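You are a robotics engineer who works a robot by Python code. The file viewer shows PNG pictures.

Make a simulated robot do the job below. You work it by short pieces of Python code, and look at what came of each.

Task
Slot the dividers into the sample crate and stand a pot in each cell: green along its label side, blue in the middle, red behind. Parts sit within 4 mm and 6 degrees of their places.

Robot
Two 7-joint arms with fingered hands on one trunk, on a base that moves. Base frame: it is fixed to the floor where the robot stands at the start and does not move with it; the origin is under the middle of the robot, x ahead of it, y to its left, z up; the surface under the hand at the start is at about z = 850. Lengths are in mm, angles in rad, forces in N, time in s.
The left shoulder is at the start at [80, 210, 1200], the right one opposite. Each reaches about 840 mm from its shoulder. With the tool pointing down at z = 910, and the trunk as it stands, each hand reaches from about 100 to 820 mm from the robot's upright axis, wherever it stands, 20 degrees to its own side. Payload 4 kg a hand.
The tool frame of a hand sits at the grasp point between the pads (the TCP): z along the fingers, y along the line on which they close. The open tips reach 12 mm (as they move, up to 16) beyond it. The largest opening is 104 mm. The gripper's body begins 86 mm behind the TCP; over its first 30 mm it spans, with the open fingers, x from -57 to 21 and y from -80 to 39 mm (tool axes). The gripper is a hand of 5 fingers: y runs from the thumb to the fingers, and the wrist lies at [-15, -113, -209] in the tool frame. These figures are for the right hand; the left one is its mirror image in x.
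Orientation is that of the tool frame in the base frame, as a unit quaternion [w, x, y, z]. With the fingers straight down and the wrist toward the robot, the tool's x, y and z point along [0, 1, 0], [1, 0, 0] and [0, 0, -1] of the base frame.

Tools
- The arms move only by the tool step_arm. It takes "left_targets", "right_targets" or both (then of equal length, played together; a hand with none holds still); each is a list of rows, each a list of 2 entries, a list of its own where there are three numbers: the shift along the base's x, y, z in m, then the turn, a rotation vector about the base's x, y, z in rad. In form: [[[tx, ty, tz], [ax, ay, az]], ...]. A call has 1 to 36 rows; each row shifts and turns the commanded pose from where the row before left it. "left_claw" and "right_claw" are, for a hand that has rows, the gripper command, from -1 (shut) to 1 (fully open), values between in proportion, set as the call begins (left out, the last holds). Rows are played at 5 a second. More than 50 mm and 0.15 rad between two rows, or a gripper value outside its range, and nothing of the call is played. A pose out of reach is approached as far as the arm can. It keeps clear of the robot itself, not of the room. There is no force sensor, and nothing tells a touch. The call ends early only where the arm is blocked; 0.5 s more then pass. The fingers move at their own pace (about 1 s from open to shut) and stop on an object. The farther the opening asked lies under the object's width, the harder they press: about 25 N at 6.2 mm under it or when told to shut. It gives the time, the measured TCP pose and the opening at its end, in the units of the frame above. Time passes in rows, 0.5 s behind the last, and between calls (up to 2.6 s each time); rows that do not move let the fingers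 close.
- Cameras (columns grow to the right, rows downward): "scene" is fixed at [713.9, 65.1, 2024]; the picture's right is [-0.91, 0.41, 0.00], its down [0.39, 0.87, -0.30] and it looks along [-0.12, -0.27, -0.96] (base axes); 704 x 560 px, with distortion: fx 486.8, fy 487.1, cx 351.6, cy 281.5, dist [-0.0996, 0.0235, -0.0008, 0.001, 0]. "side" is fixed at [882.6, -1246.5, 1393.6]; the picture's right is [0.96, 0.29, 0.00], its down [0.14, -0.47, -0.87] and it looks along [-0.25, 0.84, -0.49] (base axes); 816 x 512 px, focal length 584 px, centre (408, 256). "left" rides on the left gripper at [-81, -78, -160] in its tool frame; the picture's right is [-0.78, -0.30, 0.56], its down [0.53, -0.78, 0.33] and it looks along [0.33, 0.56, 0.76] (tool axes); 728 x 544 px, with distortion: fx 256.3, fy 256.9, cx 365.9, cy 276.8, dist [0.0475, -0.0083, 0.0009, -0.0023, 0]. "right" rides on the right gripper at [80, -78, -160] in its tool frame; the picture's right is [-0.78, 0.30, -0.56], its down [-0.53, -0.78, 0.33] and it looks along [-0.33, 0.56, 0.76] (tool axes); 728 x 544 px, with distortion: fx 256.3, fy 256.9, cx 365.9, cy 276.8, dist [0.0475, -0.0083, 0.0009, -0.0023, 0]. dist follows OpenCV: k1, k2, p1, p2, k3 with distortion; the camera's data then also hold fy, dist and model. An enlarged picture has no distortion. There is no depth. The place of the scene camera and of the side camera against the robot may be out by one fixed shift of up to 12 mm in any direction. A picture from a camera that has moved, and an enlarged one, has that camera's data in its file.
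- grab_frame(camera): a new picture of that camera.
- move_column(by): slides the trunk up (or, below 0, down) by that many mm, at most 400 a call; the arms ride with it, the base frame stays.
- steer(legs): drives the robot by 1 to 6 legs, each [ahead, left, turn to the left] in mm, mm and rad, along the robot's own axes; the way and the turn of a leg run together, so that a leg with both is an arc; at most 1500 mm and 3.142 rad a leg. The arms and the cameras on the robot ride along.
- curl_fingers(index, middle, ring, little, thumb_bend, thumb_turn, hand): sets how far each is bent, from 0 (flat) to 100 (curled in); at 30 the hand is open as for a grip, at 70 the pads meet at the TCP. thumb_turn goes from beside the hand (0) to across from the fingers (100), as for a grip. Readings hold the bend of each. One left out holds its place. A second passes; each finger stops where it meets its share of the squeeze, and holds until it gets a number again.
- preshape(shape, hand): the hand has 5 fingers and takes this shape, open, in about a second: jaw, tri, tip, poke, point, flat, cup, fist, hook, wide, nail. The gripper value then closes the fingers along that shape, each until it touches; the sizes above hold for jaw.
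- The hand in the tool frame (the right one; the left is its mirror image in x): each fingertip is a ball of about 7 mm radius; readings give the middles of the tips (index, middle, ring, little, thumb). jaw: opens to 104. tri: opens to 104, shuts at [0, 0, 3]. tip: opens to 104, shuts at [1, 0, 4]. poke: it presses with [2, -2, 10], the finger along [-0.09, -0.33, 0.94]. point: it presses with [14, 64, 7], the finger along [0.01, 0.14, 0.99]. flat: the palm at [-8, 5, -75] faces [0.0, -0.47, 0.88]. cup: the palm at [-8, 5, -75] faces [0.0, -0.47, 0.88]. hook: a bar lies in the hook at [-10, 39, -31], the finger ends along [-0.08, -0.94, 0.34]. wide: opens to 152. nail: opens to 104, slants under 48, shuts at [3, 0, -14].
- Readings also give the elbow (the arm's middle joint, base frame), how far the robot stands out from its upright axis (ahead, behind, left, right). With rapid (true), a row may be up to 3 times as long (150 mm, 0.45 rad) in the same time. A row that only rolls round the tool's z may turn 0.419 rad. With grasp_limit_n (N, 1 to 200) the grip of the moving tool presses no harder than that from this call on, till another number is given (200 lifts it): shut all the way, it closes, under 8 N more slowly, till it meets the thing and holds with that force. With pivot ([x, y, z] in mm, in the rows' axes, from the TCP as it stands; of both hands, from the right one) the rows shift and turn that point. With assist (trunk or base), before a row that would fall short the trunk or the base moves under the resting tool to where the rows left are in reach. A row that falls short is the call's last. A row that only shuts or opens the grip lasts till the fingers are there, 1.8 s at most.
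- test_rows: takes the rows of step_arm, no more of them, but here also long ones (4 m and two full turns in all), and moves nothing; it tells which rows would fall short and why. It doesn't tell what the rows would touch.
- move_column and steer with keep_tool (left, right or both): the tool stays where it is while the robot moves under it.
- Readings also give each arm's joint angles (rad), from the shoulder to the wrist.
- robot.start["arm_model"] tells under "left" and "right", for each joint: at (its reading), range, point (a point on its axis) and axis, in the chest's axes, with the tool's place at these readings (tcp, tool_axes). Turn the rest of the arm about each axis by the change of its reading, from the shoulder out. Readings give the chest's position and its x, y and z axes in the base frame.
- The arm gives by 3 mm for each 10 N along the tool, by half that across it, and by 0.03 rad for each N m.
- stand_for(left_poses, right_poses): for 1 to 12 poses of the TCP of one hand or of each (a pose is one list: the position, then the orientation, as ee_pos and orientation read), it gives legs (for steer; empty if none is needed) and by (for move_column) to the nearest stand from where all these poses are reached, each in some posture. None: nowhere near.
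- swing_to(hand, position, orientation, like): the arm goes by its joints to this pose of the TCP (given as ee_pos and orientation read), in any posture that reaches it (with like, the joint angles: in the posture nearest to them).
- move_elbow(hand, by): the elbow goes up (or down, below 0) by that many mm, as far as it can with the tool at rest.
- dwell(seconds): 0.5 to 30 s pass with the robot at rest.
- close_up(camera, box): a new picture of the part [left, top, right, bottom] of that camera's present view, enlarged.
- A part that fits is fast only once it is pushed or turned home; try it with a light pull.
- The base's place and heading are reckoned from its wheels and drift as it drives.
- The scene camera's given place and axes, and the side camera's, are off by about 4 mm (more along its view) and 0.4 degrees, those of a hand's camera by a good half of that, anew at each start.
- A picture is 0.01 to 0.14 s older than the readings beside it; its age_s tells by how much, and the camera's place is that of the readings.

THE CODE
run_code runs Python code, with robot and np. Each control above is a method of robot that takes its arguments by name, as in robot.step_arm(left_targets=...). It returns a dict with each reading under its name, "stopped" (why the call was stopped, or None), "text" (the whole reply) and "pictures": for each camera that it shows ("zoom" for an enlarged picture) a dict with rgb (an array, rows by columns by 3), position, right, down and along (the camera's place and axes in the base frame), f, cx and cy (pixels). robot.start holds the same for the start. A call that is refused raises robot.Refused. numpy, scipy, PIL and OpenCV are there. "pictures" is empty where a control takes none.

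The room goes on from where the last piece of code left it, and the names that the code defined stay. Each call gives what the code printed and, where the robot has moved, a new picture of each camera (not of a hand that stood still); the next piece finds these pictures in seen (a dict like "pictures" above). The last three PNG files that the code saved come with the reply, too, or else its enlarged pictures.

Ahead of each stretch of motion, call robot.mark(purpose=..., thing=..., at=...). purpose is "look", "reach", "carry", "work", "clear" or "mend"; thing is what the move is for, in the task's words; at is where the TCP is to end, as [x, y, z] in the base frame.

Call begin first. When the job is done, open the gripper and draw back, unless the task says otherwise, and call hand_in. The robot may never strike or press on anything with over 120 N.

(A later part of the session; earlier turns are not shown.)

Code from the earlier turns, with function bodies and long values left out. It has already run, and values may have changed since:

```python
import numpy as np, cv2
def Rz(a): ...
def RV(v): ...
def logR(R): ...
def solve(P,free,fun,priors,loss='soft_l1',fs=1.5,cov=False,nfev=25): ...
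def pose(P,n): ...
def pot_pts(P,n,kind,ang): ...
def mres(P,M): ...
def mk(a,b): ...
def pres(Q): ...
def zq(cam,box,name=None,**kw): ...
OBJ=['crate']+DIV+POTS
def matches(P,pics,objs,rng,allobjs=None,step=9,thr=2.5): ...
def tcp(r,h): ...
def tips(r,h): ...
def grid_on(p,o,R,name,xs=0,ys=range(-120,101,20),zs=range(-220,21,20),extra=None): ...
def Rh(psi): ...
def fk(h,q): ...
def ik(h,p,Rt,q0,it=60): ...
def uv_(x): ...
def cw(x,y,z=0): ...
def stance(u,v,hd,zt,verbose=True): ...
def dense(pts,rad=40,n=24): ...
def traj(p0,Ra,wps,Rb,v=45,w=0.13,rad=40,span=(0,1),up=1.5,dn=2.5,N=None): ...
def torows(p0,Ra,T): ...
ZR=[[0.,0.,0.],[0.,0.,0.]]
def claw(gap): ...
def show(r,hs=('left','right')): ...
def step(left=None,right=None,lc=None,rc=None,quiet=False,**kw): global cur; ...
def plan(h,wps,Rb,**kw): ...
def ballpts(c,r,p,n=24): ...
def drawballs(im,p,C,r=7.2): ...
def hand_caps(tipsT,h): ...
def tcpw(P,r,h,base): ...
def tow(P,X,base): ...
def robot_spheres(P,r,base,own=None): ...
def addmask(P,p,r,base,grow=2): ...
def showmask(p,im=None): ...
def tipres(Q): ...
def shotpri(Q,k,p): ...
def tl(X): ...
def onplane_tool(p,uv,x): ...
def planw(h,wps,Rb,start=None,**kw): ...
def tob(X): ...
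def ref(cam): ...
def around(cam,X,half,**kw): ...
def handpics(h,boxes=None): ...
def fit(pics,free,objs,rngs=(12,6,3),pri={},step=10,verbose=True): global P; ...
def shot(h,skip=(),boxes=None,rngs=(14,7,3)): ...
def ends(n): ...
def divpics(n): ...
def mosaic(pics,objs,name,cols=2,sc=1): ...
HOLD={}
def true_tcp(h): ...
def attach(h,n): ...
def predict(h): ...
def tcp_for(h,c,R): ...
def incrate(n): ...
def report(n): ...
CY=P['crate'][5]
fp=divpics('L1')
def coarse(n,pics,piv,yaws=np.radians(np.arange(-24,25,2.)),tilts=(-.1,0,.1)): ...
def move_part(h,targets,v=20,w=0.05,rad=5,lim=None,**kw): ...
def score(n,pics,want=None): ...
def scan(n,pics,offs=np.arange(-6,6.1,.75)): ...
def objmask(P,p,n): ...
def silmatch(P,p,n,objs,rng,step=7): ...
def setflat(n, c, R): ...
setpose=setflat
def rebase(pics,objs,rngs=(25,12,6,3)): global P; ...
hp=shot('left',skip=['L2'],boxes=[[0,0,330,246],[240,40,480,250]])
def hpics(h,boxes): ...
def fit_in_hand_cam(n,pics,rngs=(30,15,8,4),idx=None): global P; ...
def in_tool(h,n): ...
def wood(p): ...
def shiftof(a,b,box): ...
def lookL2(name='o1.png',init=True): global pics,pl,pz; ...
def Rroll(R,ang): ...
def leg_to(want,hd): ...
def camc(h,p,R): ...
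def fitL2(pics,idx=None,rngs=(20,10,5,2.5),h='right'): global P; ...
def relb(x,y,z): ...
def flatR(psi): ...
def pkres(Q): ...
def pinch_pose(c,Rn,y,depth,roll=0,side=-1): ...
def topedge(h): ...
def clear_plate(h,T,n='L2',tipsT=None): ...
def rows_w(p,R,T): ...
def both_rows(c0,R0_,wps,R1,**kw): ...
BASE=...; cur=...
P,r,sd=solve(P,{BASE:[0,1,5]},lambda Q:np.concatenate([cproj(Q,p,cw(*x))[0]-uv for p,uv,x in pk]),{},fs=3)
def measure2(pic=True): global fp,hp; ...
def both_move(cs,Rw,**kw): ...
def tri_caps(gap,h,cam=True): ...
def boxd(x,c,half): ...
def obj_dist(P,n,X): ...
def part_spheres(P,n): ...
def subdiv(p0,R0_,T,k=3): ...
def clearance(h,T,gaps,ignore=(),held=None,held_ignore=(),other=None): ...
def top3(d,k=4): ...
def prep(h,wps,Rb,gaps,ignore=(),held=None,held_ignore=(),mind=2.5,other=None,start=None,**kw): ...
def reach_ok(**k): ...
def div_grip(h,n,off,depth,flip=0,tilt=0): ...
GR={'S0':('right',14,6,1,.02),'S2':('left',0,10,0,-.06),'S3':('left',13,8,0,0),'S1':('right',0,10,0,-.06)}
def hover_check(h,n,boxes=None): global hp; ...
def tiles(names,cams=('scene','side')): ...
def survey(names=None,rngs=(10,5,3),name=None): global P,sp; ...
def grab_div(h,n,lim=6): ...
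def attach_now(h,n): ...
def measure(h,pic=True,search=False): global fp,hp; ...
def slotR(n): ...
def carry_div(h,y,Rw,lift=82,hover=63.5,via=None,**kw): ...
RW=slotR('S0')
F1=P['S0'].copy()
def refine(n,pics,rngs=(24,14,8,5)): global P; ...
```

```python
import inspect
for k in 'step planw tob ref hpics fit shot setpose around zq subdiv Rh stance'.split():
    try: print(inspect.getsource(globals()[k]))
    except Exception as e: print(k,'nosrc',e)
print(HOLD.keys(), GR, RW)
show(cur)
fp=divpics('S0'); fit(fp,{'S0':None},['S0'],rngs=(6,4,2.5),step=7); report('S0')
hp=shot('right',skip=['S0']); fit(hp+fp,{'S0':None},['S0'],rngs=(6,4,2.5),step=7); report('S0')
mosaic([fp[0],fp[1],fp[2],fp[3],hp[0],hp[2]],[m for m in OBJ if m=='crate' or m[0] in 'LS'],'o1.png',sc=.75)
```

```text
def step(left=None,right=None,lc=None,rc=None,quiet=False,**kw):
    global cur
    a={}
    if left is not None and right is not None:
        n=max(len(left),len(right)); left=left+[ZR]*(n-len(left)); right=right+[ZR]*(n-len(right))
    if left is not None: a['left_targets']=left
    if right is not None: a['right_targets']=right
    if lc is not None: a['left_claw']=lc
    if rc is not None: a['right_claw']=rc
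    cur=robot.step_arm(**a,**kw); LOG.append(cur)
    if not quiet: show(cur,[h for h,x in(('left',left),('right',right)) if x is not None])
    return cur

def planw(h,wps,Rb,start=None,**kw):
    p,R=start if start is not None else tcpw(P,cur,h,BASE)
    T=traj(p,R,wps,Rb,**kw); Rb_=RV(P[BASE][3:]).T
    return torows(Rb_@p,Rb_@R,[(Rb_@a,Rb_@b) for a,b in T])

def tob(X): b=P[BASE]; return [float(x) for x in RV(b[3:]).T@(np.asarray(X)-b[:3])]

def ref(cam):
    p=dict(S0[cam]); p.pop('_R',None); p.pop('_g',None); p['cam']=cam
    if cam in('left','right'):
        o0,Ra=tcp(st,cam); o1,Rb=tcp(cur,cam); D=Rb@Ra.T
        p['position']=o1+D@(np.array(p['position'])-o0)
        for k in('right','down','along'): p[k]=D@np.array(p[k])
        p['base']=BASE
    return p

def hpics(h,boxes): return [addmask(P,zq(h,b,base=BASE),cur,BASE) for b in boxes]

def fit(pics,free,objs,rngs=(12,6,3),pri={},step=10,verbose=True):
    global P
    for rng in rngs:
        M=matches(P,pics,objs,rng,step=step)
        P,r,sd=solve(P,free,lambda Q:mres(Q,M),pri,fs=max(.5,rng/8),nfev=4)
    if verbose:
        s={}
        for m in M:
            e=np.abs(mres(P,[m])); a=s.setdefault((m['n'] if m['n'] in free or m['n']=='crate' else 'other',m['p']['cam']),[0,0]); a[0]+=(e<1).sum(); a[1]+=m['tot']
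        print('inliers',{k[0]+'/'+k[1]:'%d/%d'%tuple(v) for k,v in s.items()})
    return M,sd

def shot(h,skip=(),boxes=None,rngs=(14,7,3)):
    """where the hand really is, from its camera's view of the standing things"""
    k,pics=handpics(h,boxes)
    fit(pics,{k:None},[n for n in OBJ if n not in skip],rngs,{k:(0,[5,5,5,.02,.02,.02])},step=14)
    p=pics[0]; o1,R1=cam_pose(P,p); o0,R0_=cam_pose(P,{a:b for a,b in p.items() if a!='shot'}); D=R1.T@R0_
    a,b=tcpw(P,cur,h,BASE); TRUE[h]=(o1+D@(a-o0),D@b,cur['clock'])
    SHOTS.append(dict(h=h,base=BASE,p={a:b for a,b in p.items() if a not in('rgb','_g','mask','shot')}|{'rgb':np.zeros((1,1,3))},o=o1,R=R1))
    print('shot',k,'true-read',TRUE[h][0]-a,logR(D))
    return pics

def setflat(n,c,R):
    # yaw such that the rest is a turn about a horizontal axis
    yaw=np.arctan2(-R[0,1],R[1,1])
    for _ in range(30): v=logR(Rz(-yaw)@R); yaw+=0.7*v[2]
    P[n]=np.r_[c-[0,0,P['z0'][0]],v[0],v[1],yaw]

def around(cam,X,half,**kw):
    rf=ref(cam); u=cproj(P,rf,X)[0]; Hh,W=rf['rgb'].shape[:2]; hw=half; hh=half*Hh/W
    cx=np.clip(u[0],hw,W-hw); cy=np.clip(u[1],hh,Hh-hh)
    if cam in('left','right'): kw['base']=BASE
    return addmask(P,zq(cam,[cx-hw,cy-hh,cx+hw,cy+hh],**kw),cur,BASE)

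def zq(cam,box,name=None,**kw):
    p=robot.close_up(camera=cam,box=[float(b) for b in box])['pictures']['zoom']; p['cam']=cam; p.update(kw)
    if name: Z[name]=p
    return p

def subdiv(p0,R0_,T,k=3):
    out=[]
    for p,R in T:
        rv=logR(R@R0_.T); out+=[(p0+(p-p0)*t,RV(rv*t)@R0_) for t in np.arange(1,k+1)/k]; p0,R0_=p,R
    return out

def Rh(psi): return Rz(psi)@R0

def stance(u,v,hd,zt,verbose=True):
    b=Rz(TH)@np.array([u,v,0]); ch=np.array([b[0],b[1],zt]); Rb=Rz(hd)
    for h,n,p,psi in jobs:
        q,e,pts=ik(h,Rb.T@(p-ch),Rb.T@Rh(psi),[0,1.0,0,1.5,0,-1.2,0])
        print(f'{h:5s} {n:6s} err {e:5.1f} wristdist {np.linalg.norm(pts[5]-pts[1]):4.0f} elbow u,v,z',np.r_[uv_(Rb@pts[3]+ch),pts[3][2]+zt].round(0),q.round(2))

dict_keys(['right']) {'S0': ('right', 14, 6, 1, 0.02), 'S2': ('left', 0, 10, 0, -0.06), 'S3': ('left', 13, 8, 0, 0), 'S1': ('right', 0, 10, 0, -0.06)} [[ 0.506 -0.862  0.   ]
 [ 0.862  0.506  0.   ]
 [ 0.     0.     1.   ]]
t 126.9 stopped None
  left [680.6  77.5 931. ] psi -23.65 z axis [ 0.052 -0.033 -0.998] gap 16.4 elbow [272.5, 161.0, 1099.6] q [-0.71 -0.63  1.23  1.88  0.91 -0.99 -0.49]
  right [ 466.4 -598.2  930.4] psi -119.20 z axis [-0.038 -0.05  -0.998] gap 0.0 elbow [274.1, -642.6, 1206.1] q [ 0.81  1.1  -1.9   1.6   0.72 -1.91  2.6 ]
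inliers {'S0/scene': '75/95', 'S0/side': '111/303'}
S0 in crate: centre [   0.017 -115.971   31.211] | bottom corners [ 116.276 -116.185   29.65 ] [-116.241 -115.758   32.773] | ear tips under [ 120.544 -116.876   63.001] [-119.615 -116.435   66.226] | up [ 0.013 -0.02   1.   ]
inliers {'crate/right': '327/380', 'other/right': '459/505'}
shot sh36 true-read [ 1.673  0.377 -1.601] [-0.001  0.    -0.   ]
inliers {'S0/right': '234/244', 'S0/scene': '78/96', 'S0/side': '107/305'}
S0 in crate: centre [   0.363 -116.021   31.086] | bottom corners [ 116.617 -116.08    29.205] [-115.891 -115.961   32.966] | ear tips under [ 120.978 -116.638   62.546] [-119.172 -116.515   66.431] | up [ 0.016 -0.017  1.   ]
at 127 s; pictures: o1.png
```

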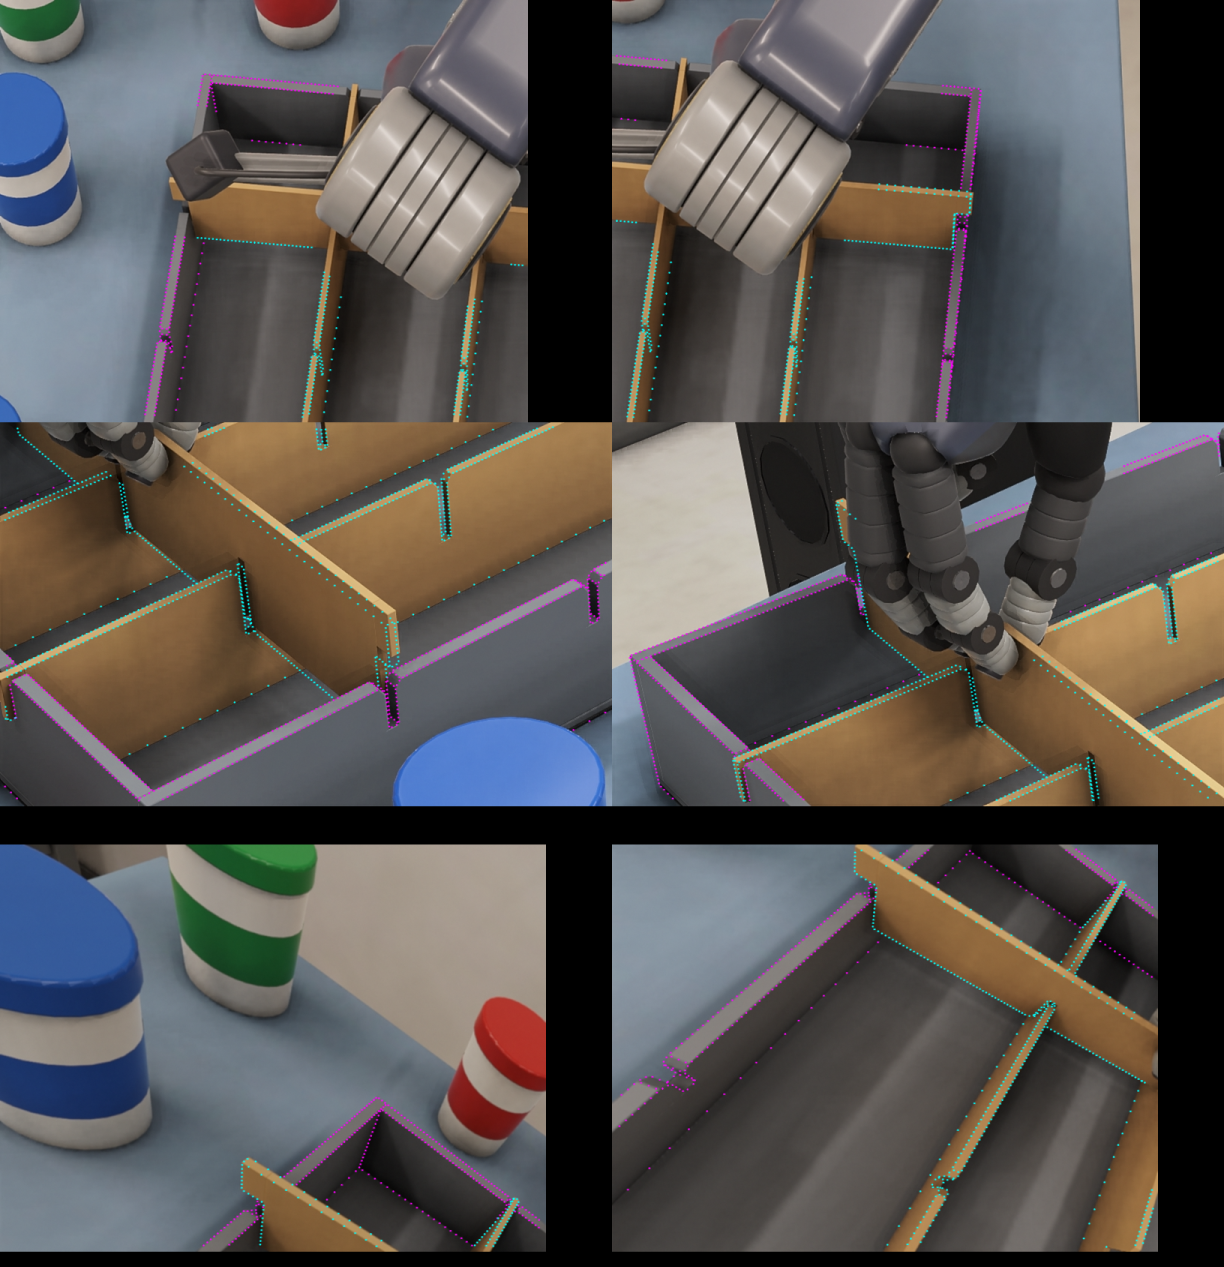

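```python
keep=P['S0'].copy()
c,R=pose(P,'S0'); o,Rc=pose(P,'crate')
setpose('S0',cw(0.2,-116.3,33.3),RW)
fit(fp,{'S0':None},['S0'],rngs=(8,6,4,2.5),step=7); report('S0')
fit(hp+fp,{'S0':None},['S0'],rngs=(4,2.5),step=7); report('S0')
mosaic([fp[0],fp[1],fp[2],fp[3],hp[0],hp[2]],[m for m in OBJ if m=='crate' or m[0] in 'LS'],'o1.png',sc=.75)
print(HOLD['right'])
```

```text
inliers {'S0/scene': '88/92', 'S0/side': '277/313'}
S0 in crate: centre [  -0.439 -115.645   32.238] | bottom corners [ 115.826 -115.074   31.396] [-116.704 -116.217   33.08 ] | ear tips under [ 119.889 -115.067   64.78 ] [-120.283 -116.248   66.519] | up [ 0.007 -0.     1.   ]
inliers {'S0/right': '241/245', 'S0/scene': '89/94', 'S0/side': '259/312'}
S0 in crate: centre [  -0.13  -115.546   32.397] | bottom corners [ 116.137 -114.98    31.857] [-116.396 -116.112   32.937] | ear tips under [ 120.114 -115.227   65.25 ] [-120.061 -116.396   66.366] | up [ 0.005 -0.008  1.   ]
('S0', array([12.737, -1.37 , 46.031]), array([[ 0.015, -1.   ,  0.008],
       [-0.997, -0.014,  0.08 ],
       [-0.08 , -0.009, -0.997]]))
at 127 s; pictures: o1.png
```

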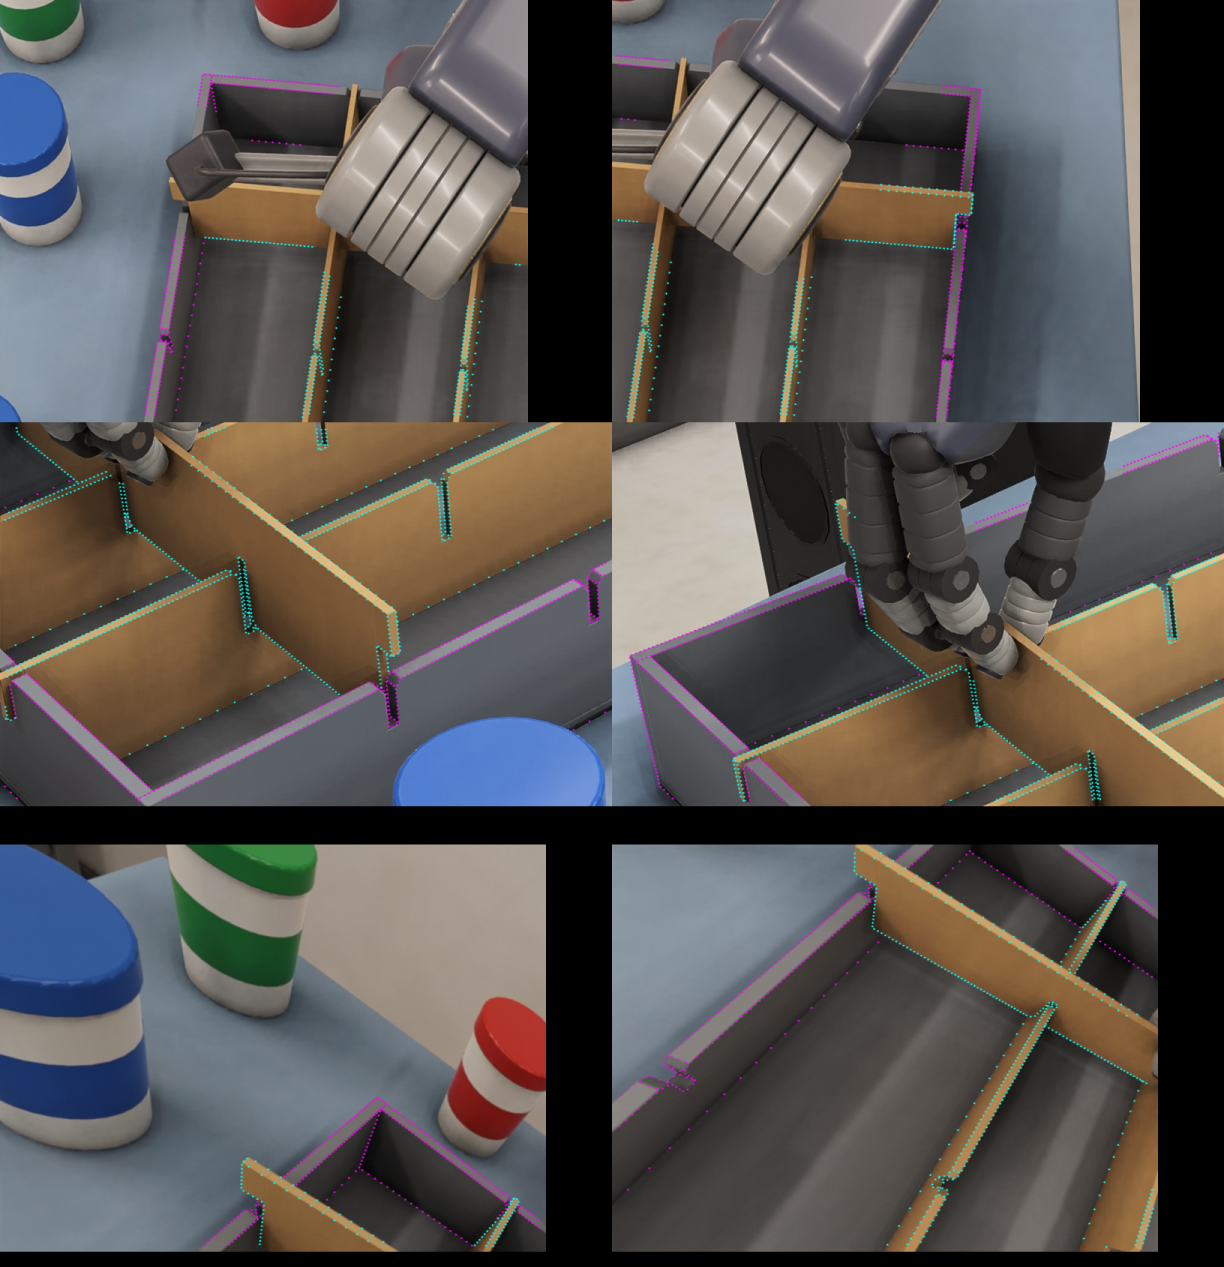

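```python
report('L1');report('L2'); print(P['dd'],P['sch'],P['cd'],P['sd'])
attach('right','S0')
robot.mark(purpose='work',thing='short divider',at=tob(tcp_for('right',cw(0,-117.1,4.4),RW)[0]))
move_part('right',[(0,-117.0,30.5),(0,-117.1,4.4),RW],v=6,w=0.02,rad=1.5,span=(0,.2))
measure('right')
```

```text
L1 in crate: centre [38.521 -0.474  5.04 ] | bottom corners [  38.344 -194.73     5.03 ] [ 38.699 193.781   5.05 ] | ear tips under [  38.676 -198.626   38.441] [ 39.039 197.673  38.46 ] | up [ 0.01 -0.    1.  ]
L2 in crate: centre [-39.087   0.462   5.006] | bottom corners [ -39.104 -193.794    5.024] [-39.07  194.718   4.987] | ear tips under [ -39.018 -197.684   38.437] [-38.983 198.615  38.398] | up [0.003 0.    1.   ]
[ 3.158 49.412 15.821  3.705 25.351  2.04 ] [2.315] [122.161 200.236  54.328   5.013  78.076   3.555  16.07    2.177   4.318] [124.09  116.269]
in hand [12.202 -1.756 44.716] top [12.018  1.765 -4.57 ] up [-0.004  0.071 -0.997]
t 128.6 stopped None
  right [ 464.2 -599.8  903.3] psi -119.68 z axis [-0.037 -0.062 -0.997] gap 0.0 elbow [277.5, -638.4, 1195.5] q [ 0.8   1.06 -1.95  1.53  0.68 -1.85  2.62]
inliers {'crate/right': '308/380', 'other/right': '413/462'}
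shot sh37 true-read [ 2.821  0.532 -1.025] [-0.002  0.002 -0.001]
inliers {'S0/right': '125/135', 'S0/scene': '37/40', 'S0/side': '93/169'}
S0 in crate: centre [  -0.312 -117.242    2.578] | bottom corners [ 115.957 -117.265    2.393] [-116.581 -117.219    2.762] | ear tips under [ 119.831 -118.355   35.782] [-120.349 -118.307   36.163] | up [ 0.002 -0.033  0.999]
in hand [11.947 -2.729 48.039] top [11.917  2.59  -1.086] up [-0.001  0.108 -0.994]
yaw in hand -0.3 tips [[8.1, 6.3, 3.7], [-7.6, 5.9, 3.9], [-0.4, -6.9, 2.1]]
at 129 s; pictures: scene, right, side, o1.png
```

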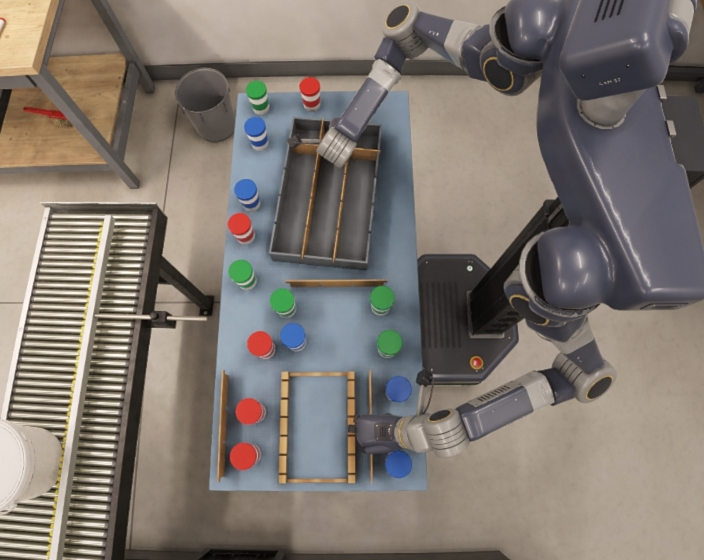

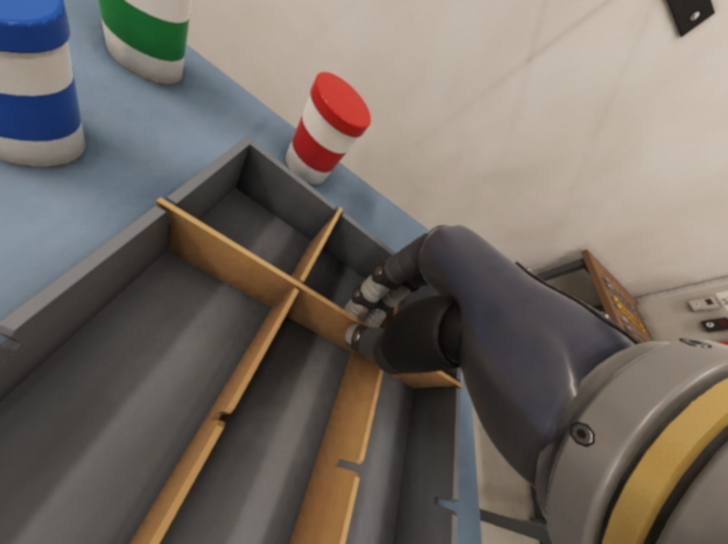

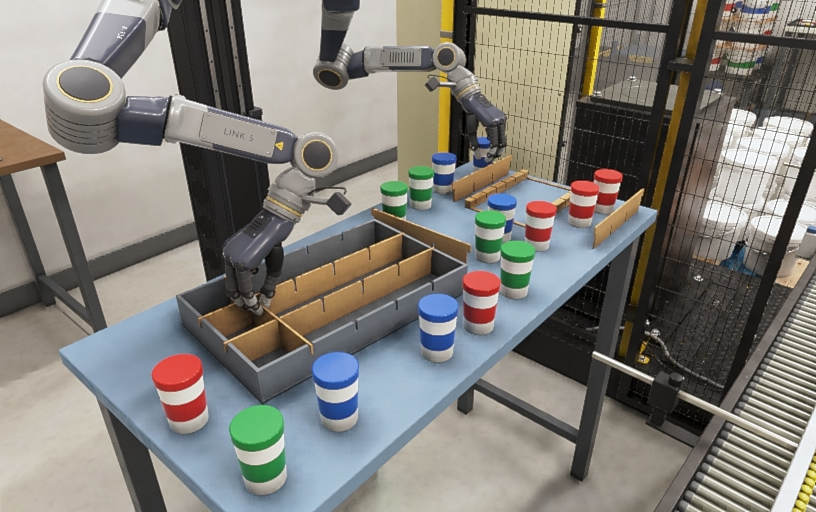

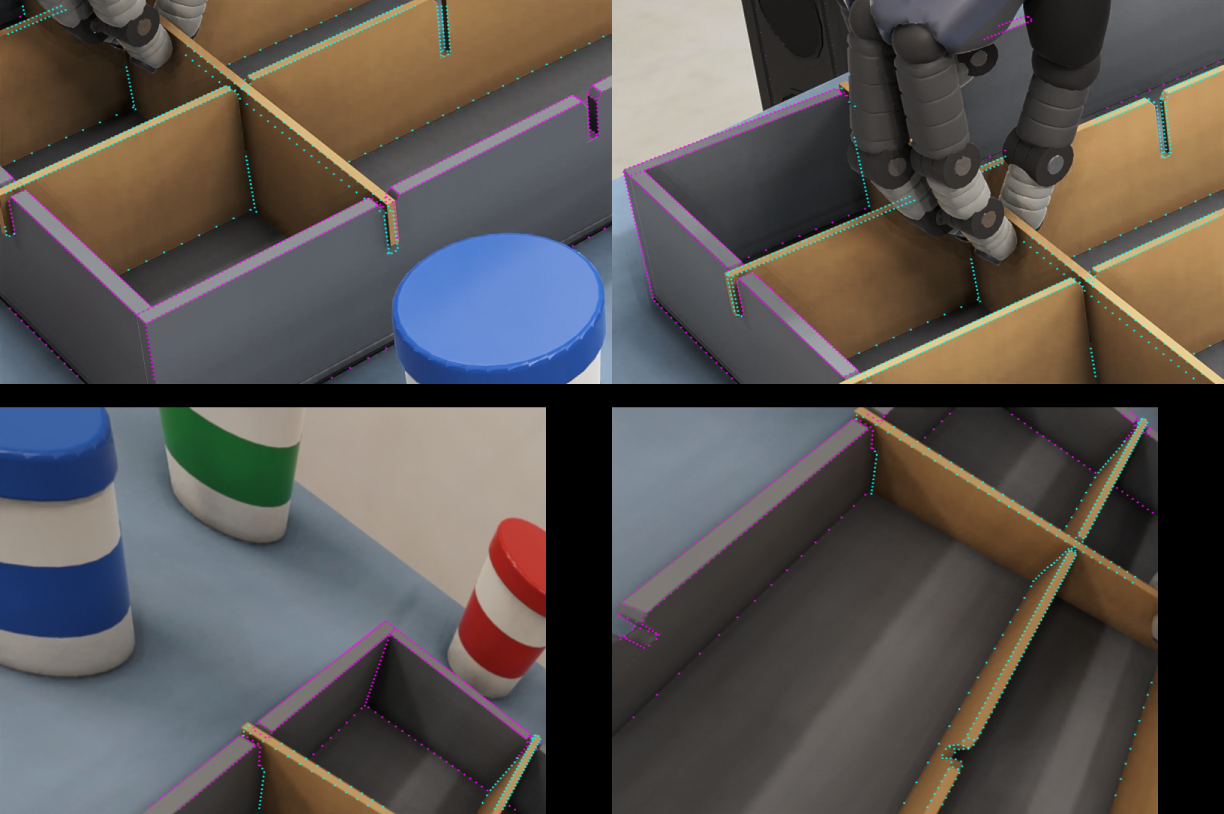

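```python
def inl(pics,n,rng=2.5):
    M=matches(P,pics,[n],rng,step=7); 
    if not M: return 0
    e=np.abs(mres(P,M)); return float(np.exp(-0.5*(e/0.7)**2).sum()/sum(m['tot'] for m in M))
def polish(n,pics,dzs=(0,2.6,5,-2.6)):
    global P
    base=P[n].copy(); out=[]
    for dz in dzs:
        P[n]=base+[0,0,dz,0,0,0]; fit(pics,{n:None},[n],rngs=(5,4,2.5),step=7,verbose=False); out.append((inl(pics,n),P[n].copy()))
    print('polish',[round(o[0],2) for o in out]); P[n]=max(out,key=lambda o:o[0])[1]
polish('S0',hp+fp); report('S0')
def traj(p0,Ra,wps,Rb,v=45,w=0.13,rad=40,span=(0,1),up=1.5,dn=2.5,N=None,dpsi=0.):
    D=dense([p0]+list(wps),rad); s=np.r_[0,np.cumsum(np.linalg.norm(np.diff(D,axis=0),axis=1)+1e-9)]
    S=np.linspace(0,s[-1],400); D=np.stack([np.interp(S,s,D[:,k]) for k in range(3)],1); f=S/S[-1]
    rv=logR(Rz(-dpsi)@Rb@Ra.T); a=np.clip((f-span[0])/(span[1]-span[0]),0,1); a=0.6*a+0.4*a*a*(3-2*a) if span!=(0,1) else a
    c=np.r_[0,np.cumsum(np.maximum(np.diff(S)/v,np.diff(a)*np.linalg.norm(rv+[0,0,dpsi])/w)+1e-9)]
    n=N or max(1,int(np.ceil(c[-1]+(up+dn)/2*min(1,np.sqrt(c[-1]*1.0)))))
    t=np.linspace(0,n,n*50+1); vel=np.minimum(1,np.minimum(t/up,(n-t)/dn))+1e-6; cum=np.cumsum(vel); cum=(cum-cum[0])/(cum[-1]-cum[0])*c[-1]
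    ck=cum[50::50]
    return [(np.array([np.interp(x,c,D[:,k]) for k in range(3)]),Rz(dpsi*np.interp(x,c,a))@RV(rv*np.interp(x,c,a))@Ra) for x in ck]
survey(name='o2.png')
print('S1',P['S1'],np.degrees(P['S1'][5]),incrate('S1')[0])
for off,dep,tl_ in ((0,10,-.06),(0,10,0),(0,9,-.03)):
    g,Rg=div_grip('right','S1',off,dep,0,tl_)
    print(off,dep,tl_,top3(clearance('right',[(g+[0,0,z],Rg) for z in(0,10,20,40)],[16,3],ignore=['S1'])))
```

```text
polish [0.64, 0.87, 0.59, 0.44]
S0 in crate: centre [  -0.46  -117.544    4.976] | bottom corners [ 115.81  -117.61     4.946] [-116.729 -117.478    5.006] | ear tips under [ 119.639 -117.493   38.357] [-120.541 -117.355   38.419] | up [0.    0.004 1.   ]
crate:0.0mm q0.95/1445; L1:0.0mm q0.96/610; S0:0.1mm q0.95/108; S1:0.0mm q0.99/352; S2:0.1mm q0.96/278; S3:0.0mm q1.00/260; G0:0.0mm q0.97/209; G1:0.0mm q0.95/267; G2:0.0mm q0.93/385; G3:0.1mm q0.97/159; G4:0.1mm q0.88/156; B0:0.0mm q0.97/276; B1:0.0mm q0.93/210; B2:0.0mm q0.94/287; B3:0.0mm q0.82/175; B4:0.0mm q0.91/57; R0:0.1mm q0.93/208; R1:0.0mm q0.94/231; R2:0.0mm q0.91/265; R3:0.0mm q0.84/172; R4:0.1mm q0.82/131; L2:0.5mm q0.90/397
S1 [ 620.217 -274.666    0.       0.       0.       1.155] 66.18025047661972 [-51.251 249.753   0.   ]
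0 10 -0.06 {'hand-crate': 10.3, 'hand-L2': 10.5, 'hand-table': 27.0, 'hand-G2': 54.6}
0 10 0 {'hand-crate': 12.4, 'hand-L2': 12.5, 'hand-table': 27.7, 'hand-G2': 53.1}
0 9 -0.03 {'hand-crate': 11.7, 'hand-L2': 11.8, 'hand-table': 28.5, 'hand-G2': 53.9}
at 129 s; pictures: o2.png
```

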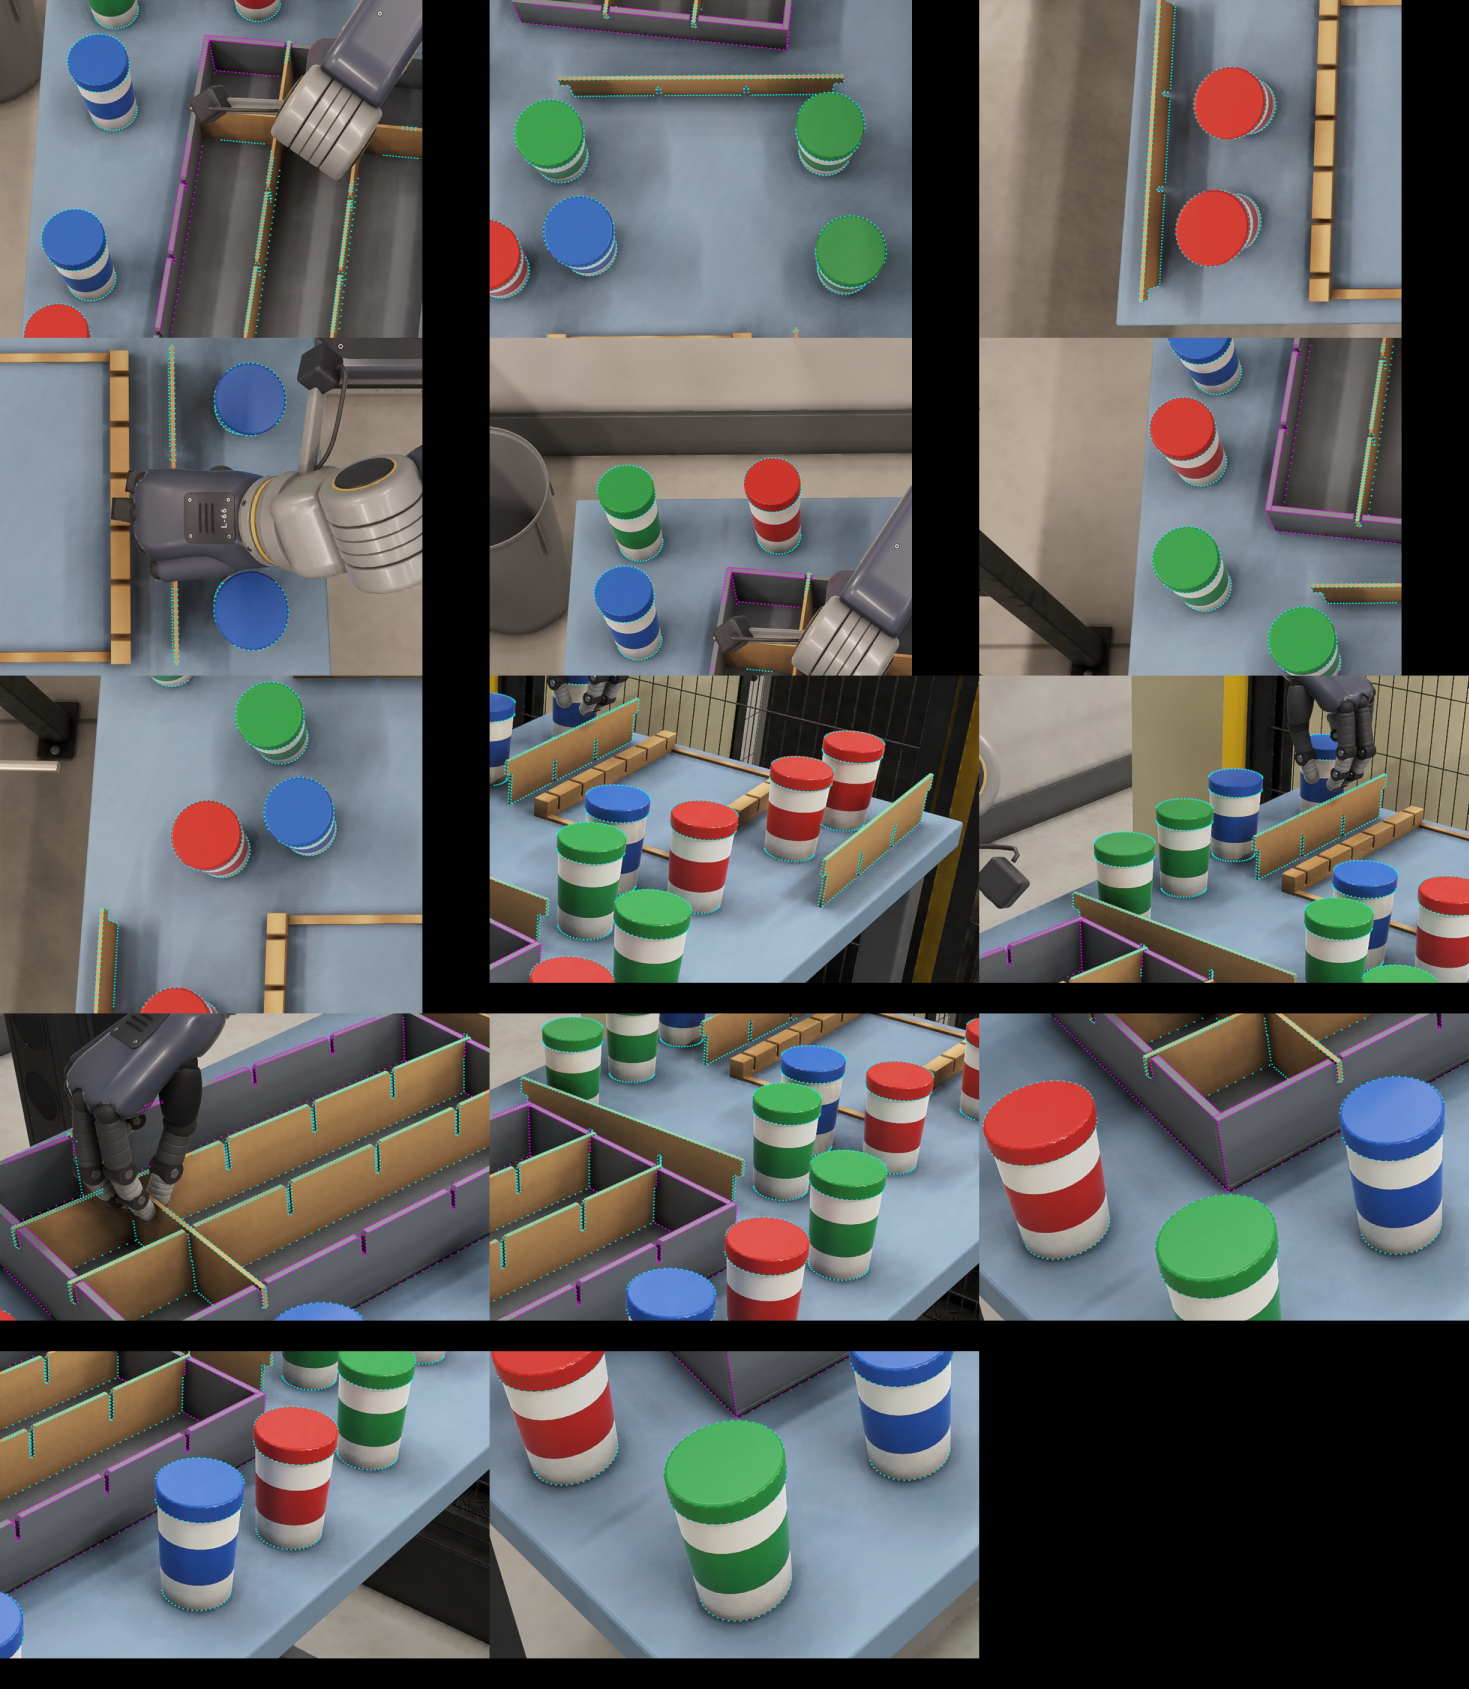

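```python
def measure(h,pic=True,search=False):
    global hp,fp
    n=HOLD[h][0]; predict(h); hp=shot(h,skip=[n]); predict(h); fp=divpics(n)
    if search: print('coarse %.2f'%coarse(n,hp+fp,true_tcp(h)[0]))
    p0=P[n].copy(); fit(hp+fp,{n:None},[n],rngs=(10,6,4,2.5),step=7,verbose=False); c1=(inl(hp+fp,n),P[n].copy()); P[n]=p0
    refine(n,hp+fp); polish(n,hp+fp); c2=(inl(hp+fp,n),P[n].copy()); print('direct %.2f refined %.2f'%(c1[0],c2[0])); P[n]=max(c1,c2,key=lambda c:c[0])[1]
    report(n); attach(h,n); print('yaw in hand %.1f'%np.degrees(np.arctan(-HOLD[h][2][1,1]/HOLD[h][2][0,1])),'tips',np.array(cur[h+'_fingertips'])[[0,1,4]].tolist())
    if pic: mosaic([fp[2],fp[3],hp[0],hp[2]],[m for m in OBJ if m=='crate' or m[0] in 'LS'],'o1.png',sc=.75)
a,Ra=true_tcp('right'); g,Rg=div_grip('right','S1',*GR['S1'][1:])
hov=g+[0,0,36]; top=a[2]+75
rows=prep('right',[np.r_[a[:2],top],np.r_[hov[:2],top],hov],Rg,[16],ignore=['S0'],mind=1,v=36,w=0.14,rad=[(25,35),(35,20)],span=(.1,.93),dpsi=np.radians(185))
reach_ok(right=[ZR]+rows)
d=clearance('right',subdiv(a,Ra,traj(a,Ra,[np.r_[a[:2],top],np.r_[hov[:2],top],hov],Rg,v=36,w=0.14,rad=[(25,35),(35,20)],span=(.1,.93),dpsi=np.radians(185))),[16]); print(d)
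```

```text
right 28 rows; clearance {'hand-L2': 8.0, 'hand-S1': 17.3, 'hand-crate': 29.7, 'hand-L1': 31.8}
{'hand-S0': 4.9, 'hand-L2': 8.0, 'hand-S1': 17.3, 'hand-crate': 29.7, 'hand-L1': 31.8, 'hand-table': 42.0, 'hand-G2': 62.5, 'hand-G3': 65.0, 'hand-B2': 93.9, 'hand-R0': 124.9, 'hand-G4': 134.1, 'hand-G1': 150.7, 'hand-B0': 173.7, 'hand-rack': 180.0, 'hand-S2': 192.4, 'hand-otherarm': 252.4}
at 129 s; pictures: scene, side
```

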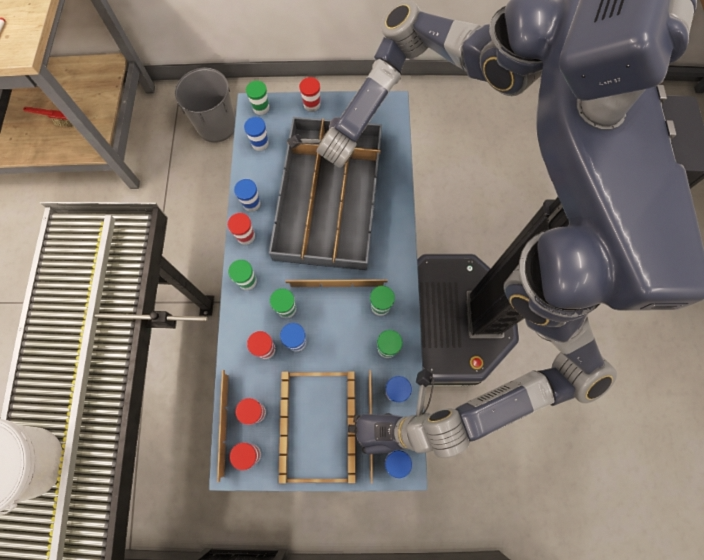

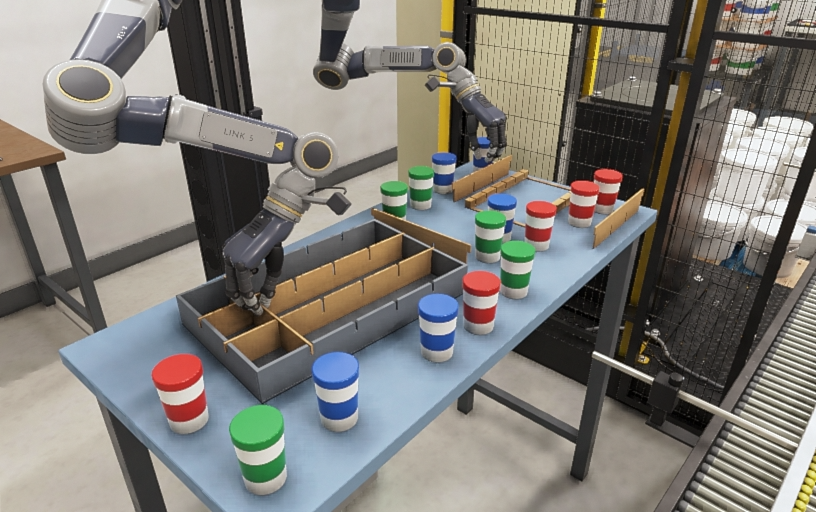

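```python
robot.mark(purpose='clear',thing='short divider',at=tob(a+[0,0,40]))
step(right=[ZR],rc=claw(16)); HOLD.pop('right')
a,Ra=tcpw(P,cur,'right',BASE)
rows=prep('right',[np.r_[a[:2],top],np.r_[hov[:2],top],hov],Rg,[16],ignore=['S0'],mind=1,v=36,w=0.14,rad=[(25,35),(35,20)],span=(.1,.93),dpsi=np.radians(185))
robot.mark(purpose='reach',thing='short divider',at=tob(g))
step(right=rows)
hover_check('right','S1'); survey(['S0','S1','crate'])
```

```text
t 130.1 stopped None
  right [ 464.2 -599.6  902.9] psi -119.68 z axis [-0.037 -0.061 -0.997] gap 14.5 elbow [277.5, -638.4, 1195.5] q [ 0.8   1.06 -1.95  1.53  0.68 -1.85  2.62]
right 28 rows; clearance {'hand-L2': 5.9, 'hand-S1': 17.3, 'hand-crate': 29.7, 'hand-L1': 34.1}
t 136.1 stopped None
  right [ 619.3 -261.7  926.8] psi 66.43 z axis [ 0.02   0.055 -0.998] gap 14.5 elbow [460.5, -524.5, 1368.3] q [ 0.03  1.62 -2.51  1.39  0.29  0.25  1.29]
inliers {'other/right': '662/760', 'crate/right': '208/236'}
shot sh38 true-read [ 1.382 -0.214 -0.309] [ 0.001  0.002 -0.002]
S1 top middle in tool [ 3.321 -3.888 25.35 ] long [ 1.    -0.004  0.006]
S0:0.1mm q0.99/138; S1:0.1mm q0.99/173; crate:0.1mm q0.88/1015
at 136 s; pictures: scene, right, side, 562_zoom.png, 563_zoom.png, 564_zoom.png
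```

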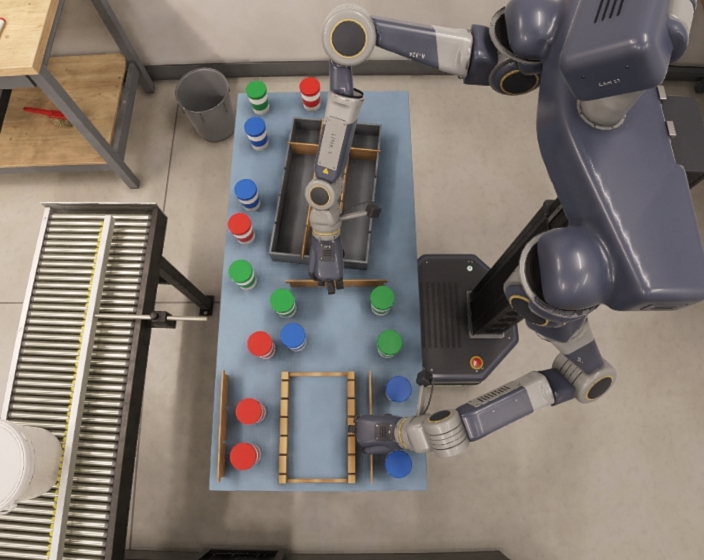

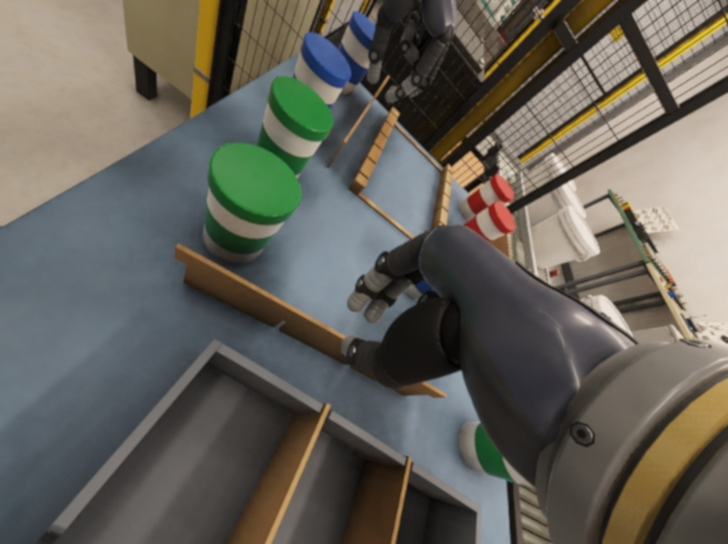

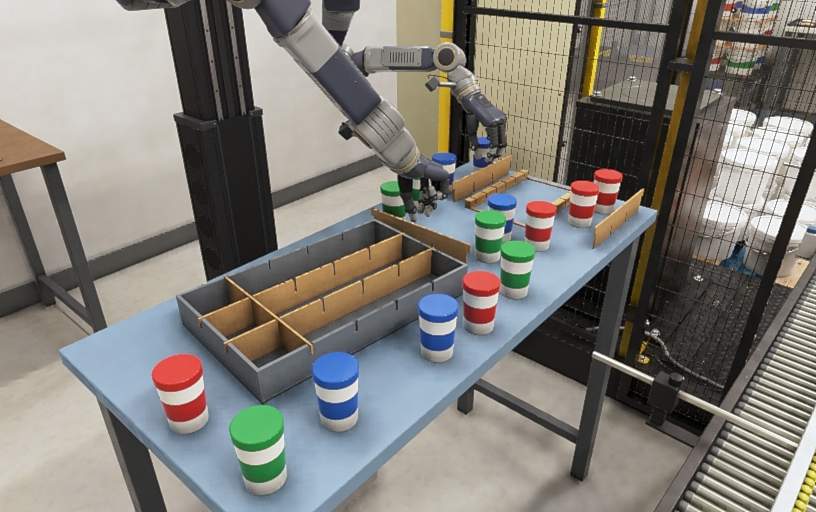

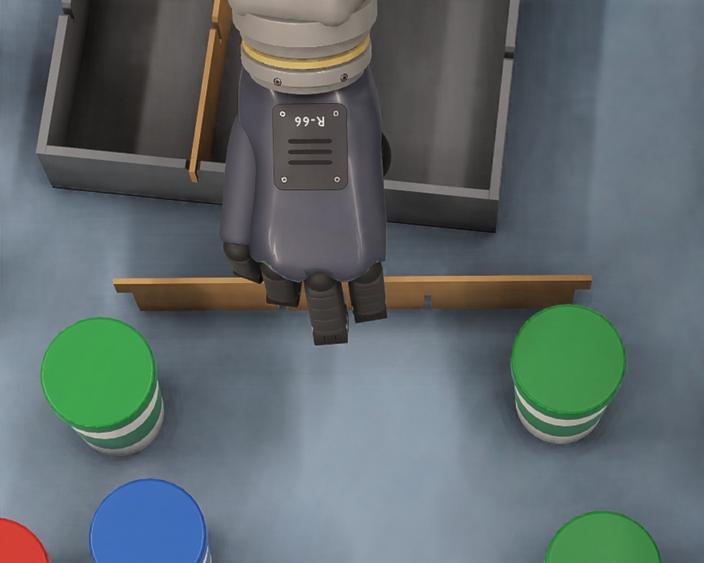

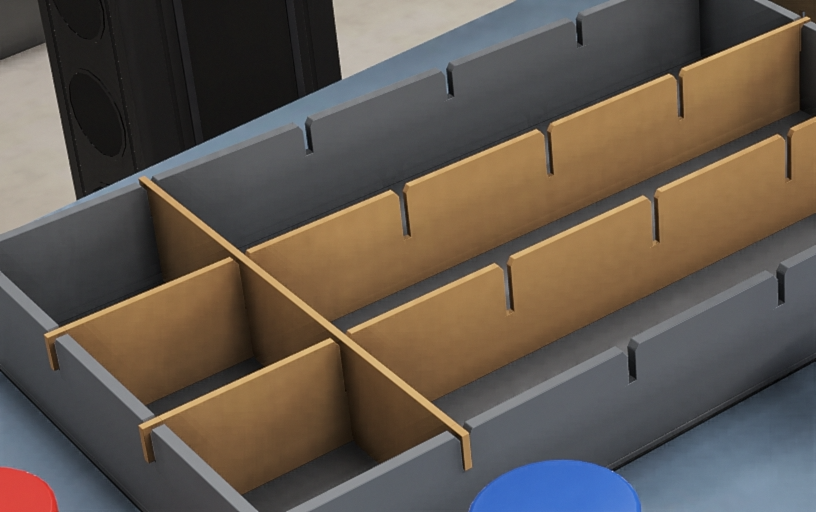

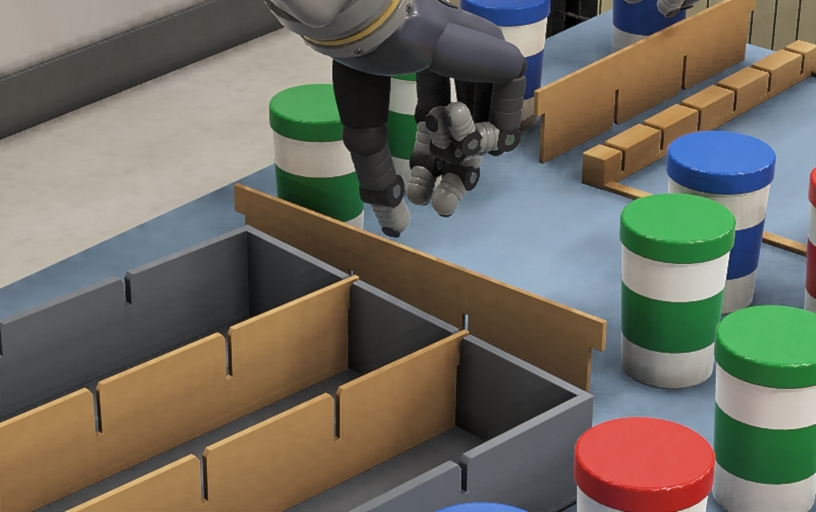

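```python
g,Rg=div_grip('right','S1',*GR['S1'][1:]); a,Ra=true_tcp('right')
rows=prep('right',[g+[0,0,24],g],Rg,[15],v=10,w=0.05,rad=5,mind=2); step(right=rows)
hover_check('right','S1'); print(cur['right_fingertips'])
```

```text
right 6 rows; clearance {'hand-S1': 4.2, 'hand-crate': 10.6, 'hand-L2': 10.7, 'hand-table': 27.0}
t 138.3 stopped None
  right [ 614.5 -263.6  890.5] psi 66.44 z axis [ 0.025  0.052 -0.998] gap 14.5 elbow [463.7, -525.8, 1334.7] q [ 0.04  1.51 -2.49  1.33  0.26  0.22  1.24]
inliers {'other/right': '602/713', 'crate/right': '184/250'}
shot sh39 true-read [ 0.793  0.574 -0.97 ] [ 0.001  0.002 -0.001]
S1 top middle in tool [ -1.103   1.424 -11.384] long [ 1.    -0.003  0.   ]
[[8.9, 14.4, 3.5], [-7.5, 14.5, 3.0], [-24.3, -6.9, -55.8], [-35.5, -8.9, -62.2], [-0.2, -16.1, 2.9]]
at 138 s; pictures: scene, right, side, 568_zoom.png, 569_zoom.png, 570_zoom.png
```

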